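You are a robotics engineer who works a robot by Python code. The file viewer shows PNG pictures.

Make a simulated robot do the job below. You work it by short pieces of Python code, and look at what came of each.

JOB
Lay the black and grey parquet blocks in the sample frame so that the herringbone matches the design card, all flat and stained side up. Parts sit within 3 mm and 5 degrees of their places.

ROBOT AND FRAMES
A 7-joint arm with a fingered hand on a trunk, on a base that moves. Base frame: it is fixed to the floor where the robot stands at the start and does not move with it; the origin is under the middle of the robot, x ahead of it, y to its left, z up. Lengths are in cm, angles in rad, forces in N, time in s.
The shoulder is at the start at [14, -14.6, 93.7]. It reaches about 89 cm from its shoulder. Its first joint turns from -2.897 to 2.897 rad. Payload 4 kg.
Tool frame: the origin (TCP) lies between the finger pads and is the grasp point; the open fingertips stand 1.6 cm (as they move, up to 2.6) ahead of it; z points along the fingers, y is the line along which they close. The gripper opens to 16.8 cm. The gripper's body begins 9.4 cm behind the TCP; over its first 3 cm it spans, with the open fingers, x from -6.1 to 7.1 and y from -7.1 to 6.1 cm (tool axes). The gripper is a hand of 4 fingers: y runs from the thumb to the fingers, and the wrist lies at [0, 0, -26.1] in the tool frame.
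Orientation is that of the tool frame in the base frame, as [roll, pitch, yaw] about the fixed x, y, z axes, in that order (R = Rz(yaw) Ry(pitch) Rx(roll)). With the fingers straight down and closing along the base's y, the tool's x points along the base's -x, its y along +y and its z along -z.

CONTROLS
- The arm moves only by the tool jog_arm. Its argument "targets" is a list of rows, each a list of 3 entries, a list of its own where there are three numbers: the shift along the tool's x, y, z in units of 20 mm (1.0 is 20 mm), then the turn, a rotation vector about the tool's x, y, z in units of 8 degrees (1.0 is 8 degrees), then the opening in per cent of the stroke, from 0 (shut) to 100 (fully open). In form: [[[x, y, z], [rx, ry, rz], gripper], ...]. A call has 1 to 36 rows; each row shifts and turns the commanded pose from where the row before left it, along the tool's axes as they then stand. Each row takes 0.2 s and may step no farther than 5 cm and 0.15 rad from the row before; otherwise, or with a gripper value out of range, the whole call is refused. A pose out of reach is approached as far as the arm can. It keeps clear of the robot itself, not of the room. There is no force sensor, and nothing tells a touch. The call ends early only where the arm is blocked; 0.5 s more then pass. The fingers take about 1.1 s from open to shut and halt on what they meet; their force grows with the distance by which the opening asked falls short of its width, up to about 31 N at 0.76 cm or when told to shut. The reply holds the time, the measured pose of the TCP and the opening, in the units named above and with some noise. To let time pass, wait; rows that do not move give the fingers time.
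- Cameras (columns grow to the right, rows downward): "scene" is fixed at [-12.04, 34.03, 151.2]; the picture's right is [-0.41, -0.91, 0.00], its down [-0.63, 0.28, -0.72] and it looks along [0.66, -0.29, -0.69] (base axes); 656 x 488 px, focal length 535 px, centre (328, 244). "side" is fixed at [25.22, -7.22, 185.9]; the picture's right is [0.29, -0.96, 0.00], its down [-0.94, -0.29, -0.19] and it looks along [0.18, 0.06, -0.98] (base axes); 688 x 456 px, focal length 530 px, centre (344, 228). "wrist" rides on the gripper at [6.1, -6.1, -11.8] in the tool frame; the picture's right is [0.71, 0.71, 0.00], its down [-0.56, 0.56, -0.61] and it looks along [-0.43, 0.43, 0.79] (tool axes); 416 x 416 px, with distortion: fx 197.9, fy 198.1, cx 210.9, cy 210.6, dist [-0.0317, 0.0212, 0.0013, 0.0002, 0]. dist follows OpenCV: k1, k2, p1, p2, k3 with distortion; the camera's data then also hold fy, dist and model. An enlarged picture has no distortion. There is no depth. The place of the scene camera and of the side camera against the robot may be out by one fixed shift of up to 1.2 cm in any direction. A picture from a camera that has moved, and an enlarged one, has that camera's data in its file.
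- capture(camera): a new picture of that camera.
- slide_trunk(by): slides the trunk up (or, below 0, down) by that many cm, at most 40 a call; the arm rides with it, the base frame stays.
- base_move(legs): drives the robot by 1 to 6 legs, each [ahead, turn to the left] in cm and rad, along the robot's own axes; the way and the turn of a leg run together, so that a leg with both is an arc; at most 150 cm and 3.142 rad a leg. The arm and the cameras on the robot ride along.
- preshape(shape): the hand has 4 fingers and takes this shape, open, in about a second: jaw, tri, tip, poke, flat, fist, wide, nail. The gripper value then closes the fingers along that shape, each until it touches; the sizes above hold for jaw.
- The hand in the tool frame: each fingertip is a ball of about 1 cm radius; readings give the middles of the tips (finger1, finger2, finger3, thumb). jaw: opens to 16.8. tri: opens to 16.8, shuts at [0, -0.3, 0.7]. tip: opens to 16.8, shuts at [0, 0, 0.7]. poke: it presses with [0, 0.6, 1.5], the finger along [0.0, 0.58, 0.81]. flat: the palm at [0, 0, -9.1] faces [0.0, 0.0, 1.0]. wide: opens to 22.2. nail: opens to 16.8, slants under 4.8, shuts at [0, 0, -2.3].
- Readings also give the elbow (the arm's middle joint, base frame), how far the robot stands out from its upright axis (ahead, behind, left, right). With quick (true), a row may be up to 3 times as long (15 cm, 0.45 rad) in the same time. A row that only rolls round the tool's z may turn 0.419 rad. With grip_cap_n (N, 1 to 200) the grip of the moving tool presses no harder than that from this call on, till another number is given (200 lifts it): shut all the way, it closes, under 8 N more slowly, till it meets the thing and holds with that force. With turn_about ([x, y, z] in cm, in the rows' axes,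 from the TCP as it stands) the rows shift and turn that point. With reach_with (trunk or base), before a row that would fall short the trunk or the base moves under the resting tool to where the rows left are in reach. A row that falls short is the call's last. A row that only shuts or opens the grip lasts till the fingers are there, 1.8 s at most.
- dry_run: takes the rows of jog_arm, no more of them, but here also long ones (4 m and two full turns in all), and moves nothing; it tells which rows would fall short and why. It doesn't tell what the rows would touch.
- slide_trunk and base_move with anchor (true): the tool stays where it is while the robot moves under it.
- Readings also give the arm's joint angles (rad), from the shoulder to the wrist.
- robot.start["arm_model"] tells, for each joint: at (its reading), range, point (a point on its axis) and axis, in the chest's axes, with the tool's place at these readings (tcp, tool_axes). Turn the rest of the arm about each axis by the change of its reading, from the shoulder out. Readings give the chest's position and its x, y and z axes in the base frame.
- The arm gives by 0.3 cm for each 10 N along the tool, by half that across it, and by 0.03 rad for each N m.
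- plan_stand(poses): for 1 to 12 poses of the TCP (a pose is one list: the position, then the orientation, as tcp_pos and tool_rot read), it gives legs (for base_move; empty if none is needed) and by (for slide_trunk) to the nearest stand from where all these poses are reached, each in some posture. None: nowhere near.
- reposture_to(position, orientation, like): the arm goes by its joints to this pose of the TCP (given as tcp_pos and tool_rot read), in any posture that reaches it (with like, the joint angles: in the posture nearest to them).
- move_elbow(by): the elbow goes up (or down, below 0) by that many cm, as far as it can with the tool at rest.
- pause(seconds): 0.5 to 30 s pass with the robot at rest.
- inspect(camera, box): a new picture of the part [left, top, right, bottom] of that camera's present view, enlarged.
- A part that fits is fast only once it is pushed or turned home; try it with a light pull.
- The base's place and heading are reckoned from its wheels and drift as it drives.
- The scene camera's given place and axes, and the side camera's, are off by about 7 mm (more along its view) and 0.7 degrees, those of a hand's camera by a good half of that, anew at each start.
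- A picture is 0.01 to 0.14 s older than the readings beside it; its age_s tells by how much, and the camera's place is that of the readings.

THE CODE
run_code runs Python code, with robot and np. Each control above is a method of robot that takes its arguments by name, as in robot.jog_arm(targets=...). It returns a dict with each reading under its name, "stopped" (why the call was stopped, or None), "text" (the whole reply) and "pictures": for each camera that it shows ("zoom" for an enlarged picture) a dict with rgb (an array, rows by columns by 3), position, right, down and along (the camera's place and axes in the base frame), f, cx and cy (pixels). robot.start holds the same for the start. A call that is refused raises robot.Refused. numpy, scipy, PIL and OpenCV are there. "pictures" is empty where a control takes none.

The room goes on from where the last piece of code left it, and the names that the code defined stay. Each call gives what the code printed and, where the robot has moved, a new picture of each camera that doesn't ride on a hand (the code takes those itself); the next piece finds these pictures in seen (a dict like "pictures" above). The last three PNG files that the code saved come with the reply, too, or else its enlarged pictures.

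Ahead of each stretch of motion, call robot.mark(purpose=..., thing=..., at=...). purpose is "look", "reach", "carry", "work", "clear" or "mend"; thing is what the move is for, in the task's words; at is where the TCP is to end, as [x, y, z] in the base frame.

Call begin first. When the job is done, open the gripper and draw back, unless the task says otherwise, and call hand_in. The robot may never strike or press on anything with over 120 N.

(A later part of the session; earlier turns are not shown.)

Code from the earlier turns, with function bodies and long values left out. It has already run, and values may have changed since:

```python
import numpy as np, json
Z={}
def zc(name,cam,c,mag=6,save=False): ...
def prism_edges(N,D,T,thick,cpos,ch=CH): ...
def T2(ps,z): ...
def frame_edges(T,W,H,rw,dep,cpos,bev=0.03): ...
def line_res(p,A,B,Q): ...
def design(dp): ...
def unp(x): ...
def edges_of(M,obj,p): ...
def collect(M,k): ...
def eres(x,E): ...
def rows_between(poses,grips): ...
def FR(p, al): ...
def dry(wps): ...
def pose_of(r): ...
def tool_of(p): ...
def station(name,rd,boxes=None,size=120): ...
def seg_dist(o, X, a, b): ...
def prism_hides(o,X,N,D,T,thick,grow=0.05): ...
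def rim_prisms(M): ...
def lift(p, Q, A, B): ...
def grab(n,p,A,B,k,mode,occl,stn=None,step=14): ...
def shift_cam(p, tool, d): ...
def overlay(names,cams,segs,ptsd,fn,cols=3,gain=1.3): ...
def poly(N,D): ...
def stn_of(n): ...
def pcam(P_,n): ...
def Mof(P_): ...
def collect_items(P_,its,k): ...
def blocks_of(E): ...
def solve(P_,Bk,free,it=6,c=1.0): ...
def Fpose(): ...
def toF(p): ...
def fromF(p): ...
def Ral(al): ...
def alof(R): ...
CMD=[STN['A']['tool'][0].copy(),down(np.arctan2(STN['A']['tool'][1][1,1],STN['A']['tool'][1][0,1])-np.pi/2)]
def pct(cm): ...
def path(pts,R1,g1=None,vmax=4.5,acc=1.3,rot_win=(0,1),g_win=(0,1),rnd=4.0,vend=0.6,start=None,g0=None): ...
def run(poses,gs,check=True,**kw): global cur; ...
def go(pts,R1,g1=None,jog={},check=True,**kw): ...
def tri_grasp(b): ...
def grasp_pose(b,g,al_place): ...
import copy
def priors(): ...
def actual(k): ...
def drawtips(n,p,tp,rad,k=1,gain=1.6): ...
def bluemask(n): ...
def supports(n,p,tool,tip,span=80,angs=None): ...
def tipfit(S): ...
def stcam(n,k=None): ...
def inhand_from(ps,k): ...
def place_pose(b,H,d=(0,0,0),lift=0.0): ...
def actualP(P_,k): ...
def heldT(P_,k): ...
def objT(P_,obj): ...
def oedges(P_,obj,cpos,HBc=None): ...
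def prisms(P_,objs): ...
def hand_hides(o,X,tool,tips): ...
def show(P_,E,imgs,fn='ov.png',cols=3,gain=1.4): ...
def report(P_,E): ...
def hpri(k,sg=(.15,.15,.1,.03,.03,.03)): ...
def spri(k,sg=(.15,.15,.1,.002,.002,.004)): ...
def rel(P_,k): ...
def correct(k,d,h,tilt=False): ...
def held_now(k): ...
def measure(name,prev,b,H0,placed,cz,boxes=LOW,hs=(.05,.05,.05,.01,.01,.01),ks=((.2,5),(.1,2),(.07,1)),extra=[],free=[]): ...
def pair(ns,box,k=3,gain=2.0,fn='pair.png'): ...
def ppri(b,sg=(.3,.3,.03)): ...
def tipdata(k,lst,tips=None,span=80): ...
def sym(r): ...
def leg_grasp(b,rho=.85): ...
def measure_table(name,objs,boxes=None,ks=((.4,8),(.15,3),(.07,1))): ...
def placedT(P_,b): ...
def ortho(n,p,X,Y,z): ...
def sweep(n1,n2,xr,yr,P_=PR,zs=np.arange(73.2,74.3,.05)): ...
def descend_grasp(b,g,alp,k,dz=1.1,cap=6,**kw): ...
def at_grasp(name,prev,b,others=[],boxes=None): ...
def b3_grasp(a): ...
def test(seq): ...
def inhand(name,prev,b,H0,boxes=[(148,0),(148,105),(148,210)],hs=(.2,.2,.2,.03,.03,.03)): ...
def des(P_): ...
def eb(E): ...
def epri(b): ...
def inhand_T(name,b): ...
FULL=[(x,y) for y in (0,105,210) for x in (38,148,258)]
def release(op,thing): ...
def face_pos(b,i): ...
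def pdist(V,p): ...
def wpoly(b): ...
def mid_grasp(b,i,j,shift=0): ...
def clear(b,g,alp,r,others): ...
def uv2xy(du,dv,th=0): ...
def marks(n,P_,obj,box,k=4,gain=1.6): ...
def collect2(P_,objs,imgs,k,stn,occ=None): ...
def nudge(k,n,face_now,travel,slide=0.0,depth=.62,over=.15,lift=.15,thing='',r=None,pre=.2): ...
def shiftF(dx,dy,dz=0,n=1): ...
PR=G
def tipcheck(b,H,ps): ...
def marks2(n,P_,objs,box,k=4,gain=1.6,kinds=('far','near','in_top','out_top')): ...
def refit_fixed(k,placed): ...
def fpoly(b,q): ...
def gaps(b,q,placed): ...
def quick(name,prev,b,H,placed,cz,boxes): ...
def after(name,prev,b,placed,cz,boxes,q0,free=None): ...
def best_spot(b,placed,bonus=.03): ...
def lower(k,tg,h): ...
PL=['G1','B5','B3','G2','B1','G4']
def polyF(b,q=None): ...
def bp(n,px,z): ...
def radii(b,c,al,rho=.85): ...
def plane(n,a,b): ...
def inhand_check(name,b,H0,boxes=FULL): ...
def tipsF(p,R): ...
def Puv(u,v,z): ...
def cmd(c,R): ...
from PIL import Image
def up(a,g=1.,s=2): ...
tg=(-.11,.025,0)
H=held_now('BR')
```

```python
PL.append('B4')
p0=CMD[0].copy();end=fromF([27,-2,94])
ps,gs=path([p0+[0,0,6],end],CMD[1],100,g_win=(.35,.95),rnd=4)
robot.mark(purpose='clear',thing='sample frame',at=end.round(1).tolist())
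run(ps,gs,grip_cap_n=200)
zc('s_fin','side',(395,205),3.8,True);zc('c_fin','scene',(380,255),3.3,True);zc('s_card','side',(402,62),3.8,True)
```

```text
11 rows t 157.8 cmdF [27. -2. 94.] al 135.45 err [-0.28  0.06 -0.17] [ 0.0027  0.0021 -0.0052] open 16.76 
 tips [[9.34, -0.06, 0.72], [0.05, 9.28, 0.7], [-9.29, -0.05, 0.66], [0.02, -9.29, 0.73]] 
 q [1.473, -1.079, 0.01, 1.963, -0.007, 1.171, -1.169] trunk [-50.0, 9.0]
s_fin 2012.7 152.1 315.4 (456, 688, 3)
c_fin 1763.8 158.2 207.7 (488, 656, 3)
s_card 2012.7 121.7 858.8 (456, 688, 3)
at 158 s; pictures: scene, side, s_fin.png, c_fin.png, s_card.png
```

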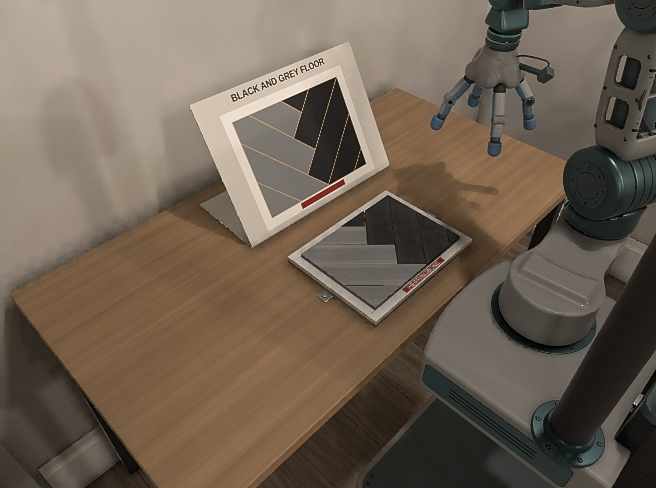

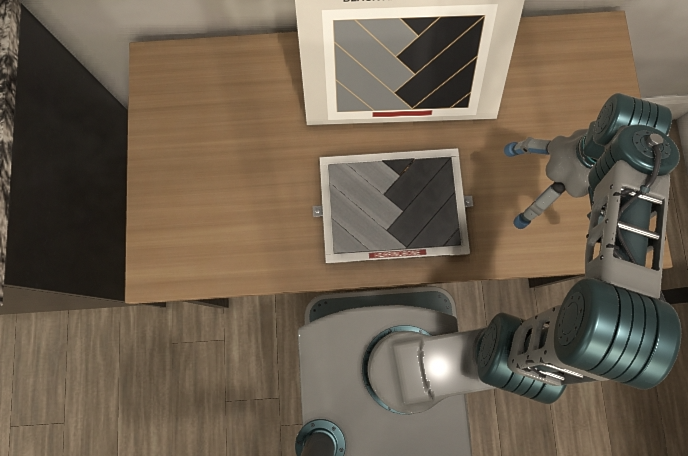

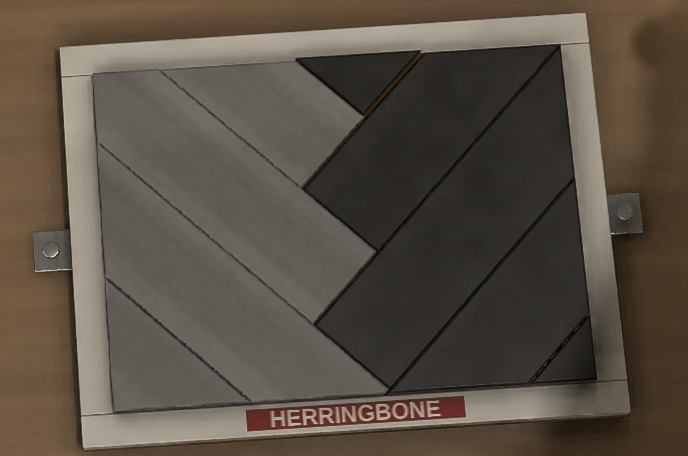

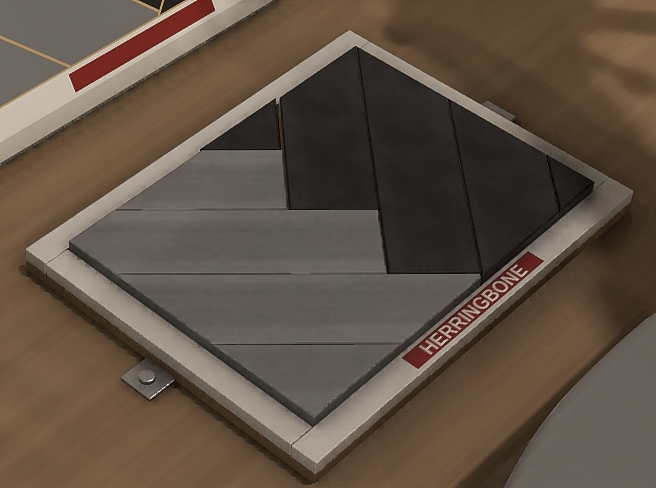

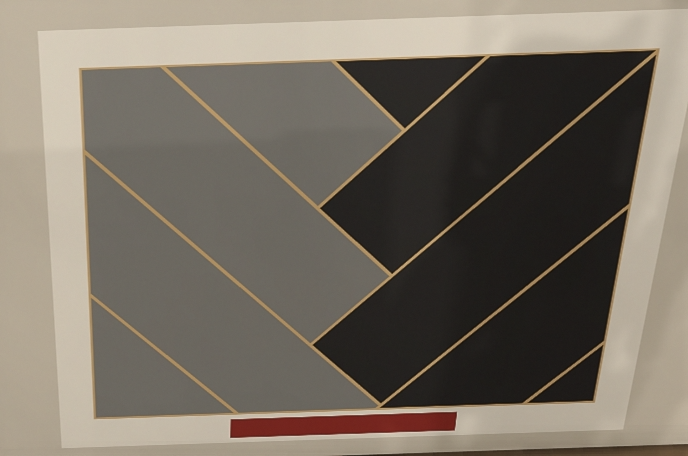

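```python
im=[]
for i,c in enumerate(((362,185),(430,180),(365,228),(432,225))): zc(f'sE{i}','side',c,6);im.append(f'sE{i}')
for i,c in enumerate(((340,250),(385,222),(425,250),(372,288))): zc(f'cE{i}','scene',c,6);im.append(f'cE{i}')
P2=copy.deepcopy(PR);old={x:PR['p'+x].copy() for x in PL}
pri=[(['p'+x],lambda P_,x=x:(P_['p'+x]-old[x])/np.array([.2,.2,.03]),False) for x in PL]
for kk,c in ((.2,4),(.12,2),(.07,1)):
    E=collect2(P2,['F']+['p'+x for x in PL],im,kk,None);solve(P2,eb(E)+pri,['p'+x for x in PL],c=c)
for x in PL: q=P2['p'+x];print(x,'offset mm',(10*q[:2]).round(1),'dist',round(10*np.hypot(*q[:2]),1),'turn deg',round(np.degrees(q[2]),2),'| earlier',round(10*np.hypot(*old[x][:2]),1))
report(P2,[e for e in E if e[0] in('F','pB4','pB2')])
Image.fromarray(np.vstack([np.hstack([up(Z[f'cE{i}']['rgb'],1.6,1) for i in r]) for r in ((0,1),(3,2))])).save('a.png')
Image.fromarray(np.vstack([np.hstack([up(Z[f'sE{i}']['rgb'],1.6,1) for i in r]) for r in ((0,1),(2,3))])).save('b.png')
```

```text
sE0 3168.8 239.3 485.3 (456, 688, 3)
sE1 3168.8 -167.5 515.2 (456, 688, 3)
sE2 3168.8 215.4 228.0 (456, 688, 3)
sE3 3168.8 -179.5 245.9 (456, 688, 3)
cE0 3220.2 252.8 204.9 (488, 656, 3)
cE1 3220.2 -12.0 373.4 (488, 656, 3)
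cE2 3220.2 -252.8 204.9 (488, 656, 3)
cE3 3220.2 60.2 -23.8 (488, 656, 3)
G1 offset mm [-0.1 -0.1] dist 0.1 turn deg -0.05 | earlier 0.2
B5 offset mm [ 0.  -0.4] dist 0.4 turn deg -0.04 | earlier 0.0
B3 offset mm [0.2 1.4] dist 1.4 turn deg -0.06 | earlier 0.5
G2 offset mm [-0.5  0.9] dist 1.0 turn deg -0.44 | earlier 0.4
B1 offset mm [-0.   0.4] dist 0.4 turn deg -0.05 | earlier 0.9
G4 offset mm [-0.5 -1. ] dist 1.1 turn deg 0.17 | earlier 0.8
B2 offset mm [-0.5 -1.4] dist 1.5 turn deg -0.29 | earlier 1.9
G3 offset mm [-0.3 -1.2] dist 1.2 turn deg 0.13 | earlier 1.1
B4 offset mm [-0.3  0.1] dist 0.4 turn deg -0.13 | earlier 1.0
F si 0out_top n56 -0.0; F si 3out_top n75 -0.0; F si 2out_top n55 +0.1; F si 1in_top n64 +1.3; F si 1out_bot n17 -0.9; F sc 0in_top n53 +0.0; F sc 0out_bot n50 -0.8; F sc 3out_top n60 +0.0; F sc 1in_top n62 +0.4; F sc 2out_top n48 +0.3; F sc 1out_bot n57 -1.0; pB2 si 2far n16 -0.1; pB2 si 3far n44 +0.7; pB2 si 0neartop n40 -0.1; pB2 sc 1far n47 +0.3; pB2 sc 0neartop n31 -0.4; pB2 sc 3neartop n28 +0.1; pB2 sc 2far n12 -0.1; pB4 si 2far n28 +0.1; pB4 si 0neartop n18 +0.5; pB4 si 1neartop n18 -0.2; pB4 sc 1far n12 +1.5; pB4 sc 2far n21 +0.0; pB4 sc 0neartop n20 +0.3
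at 158 s; pictures: a.png, b.png
```

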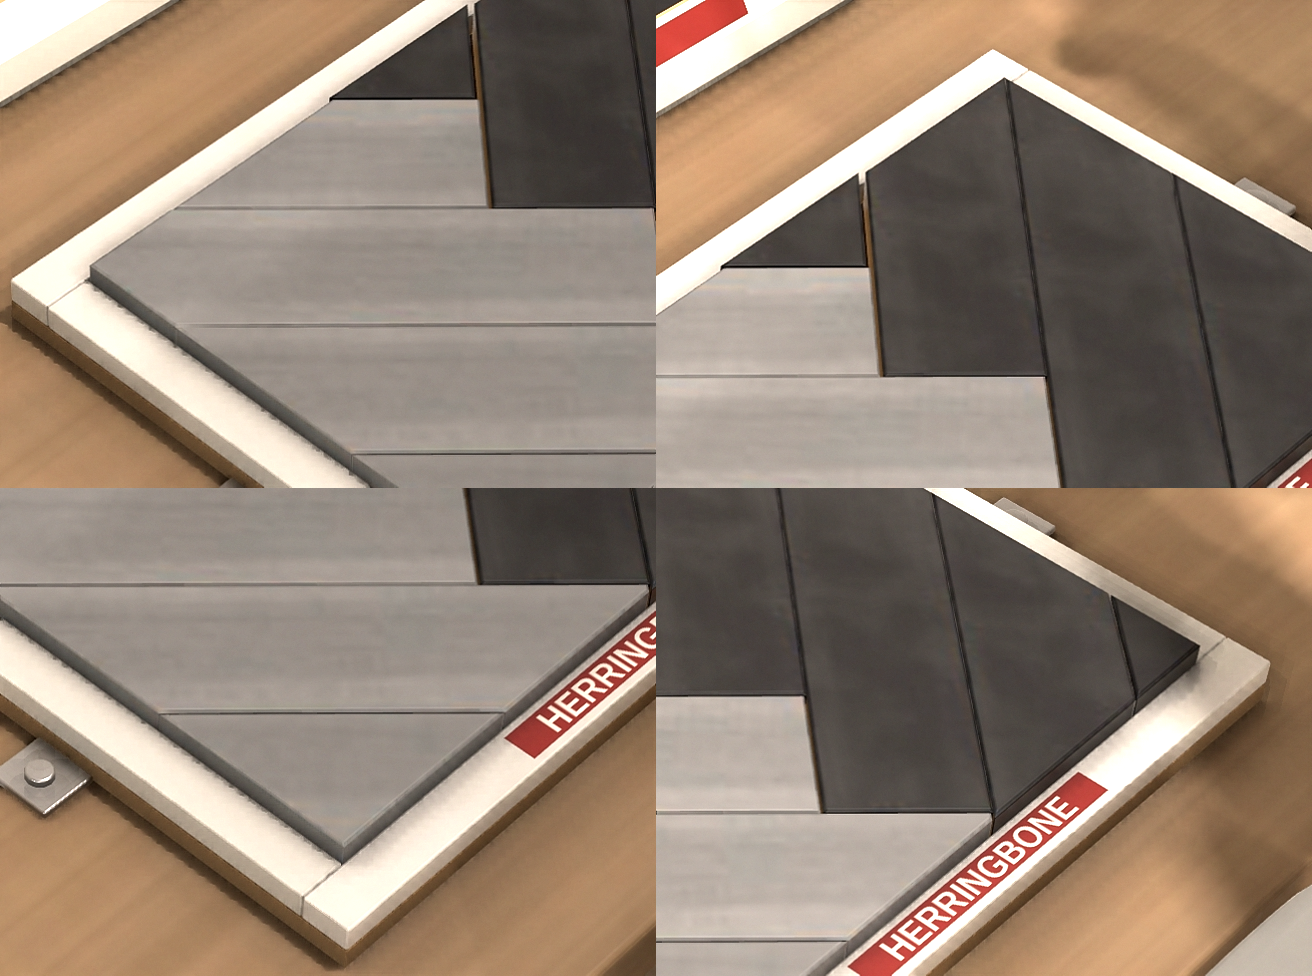

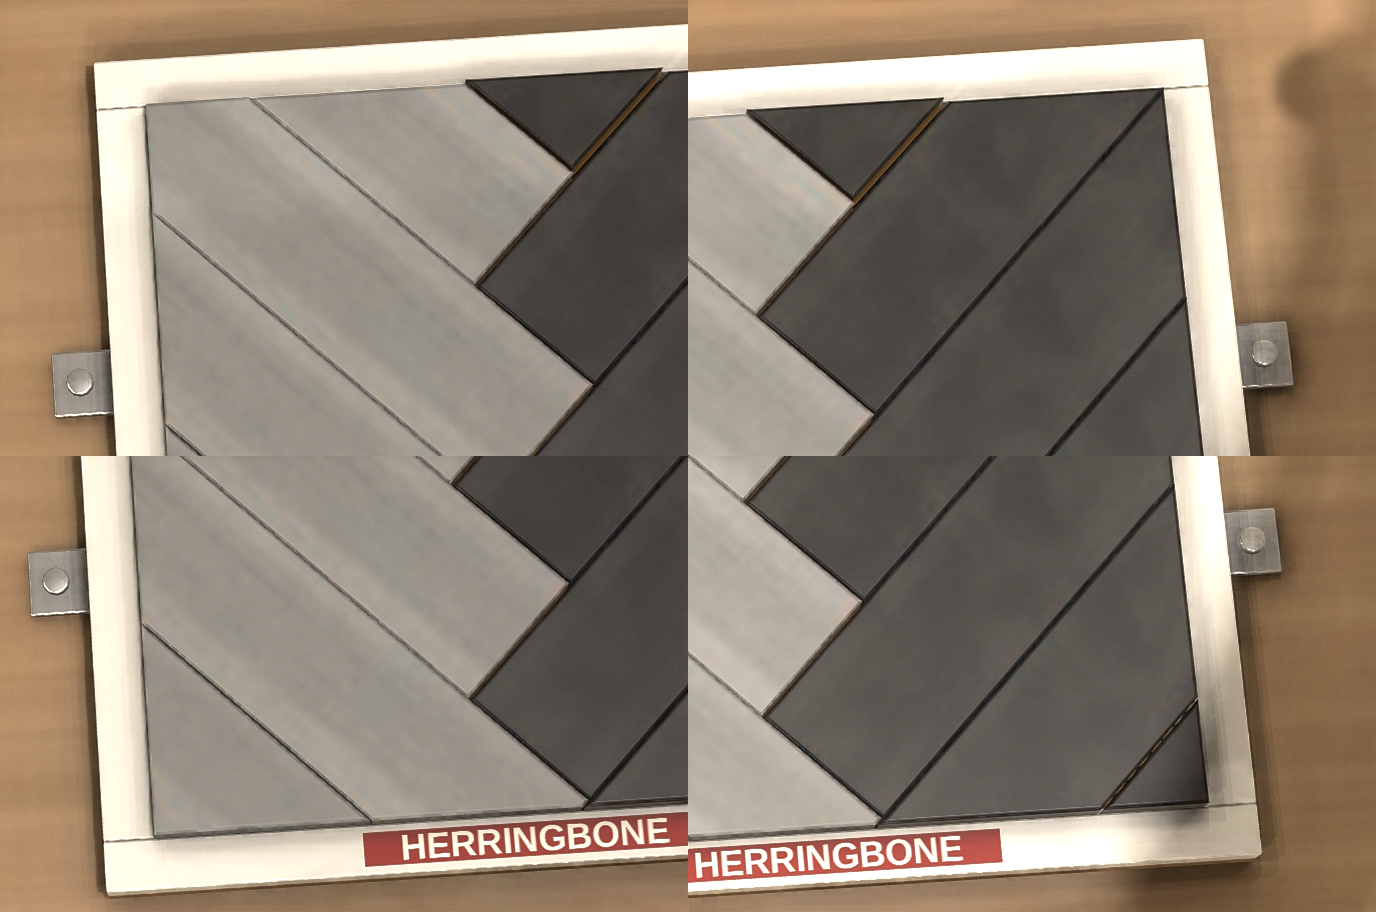

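Request:
hand_in()

```text
Handed in.
```

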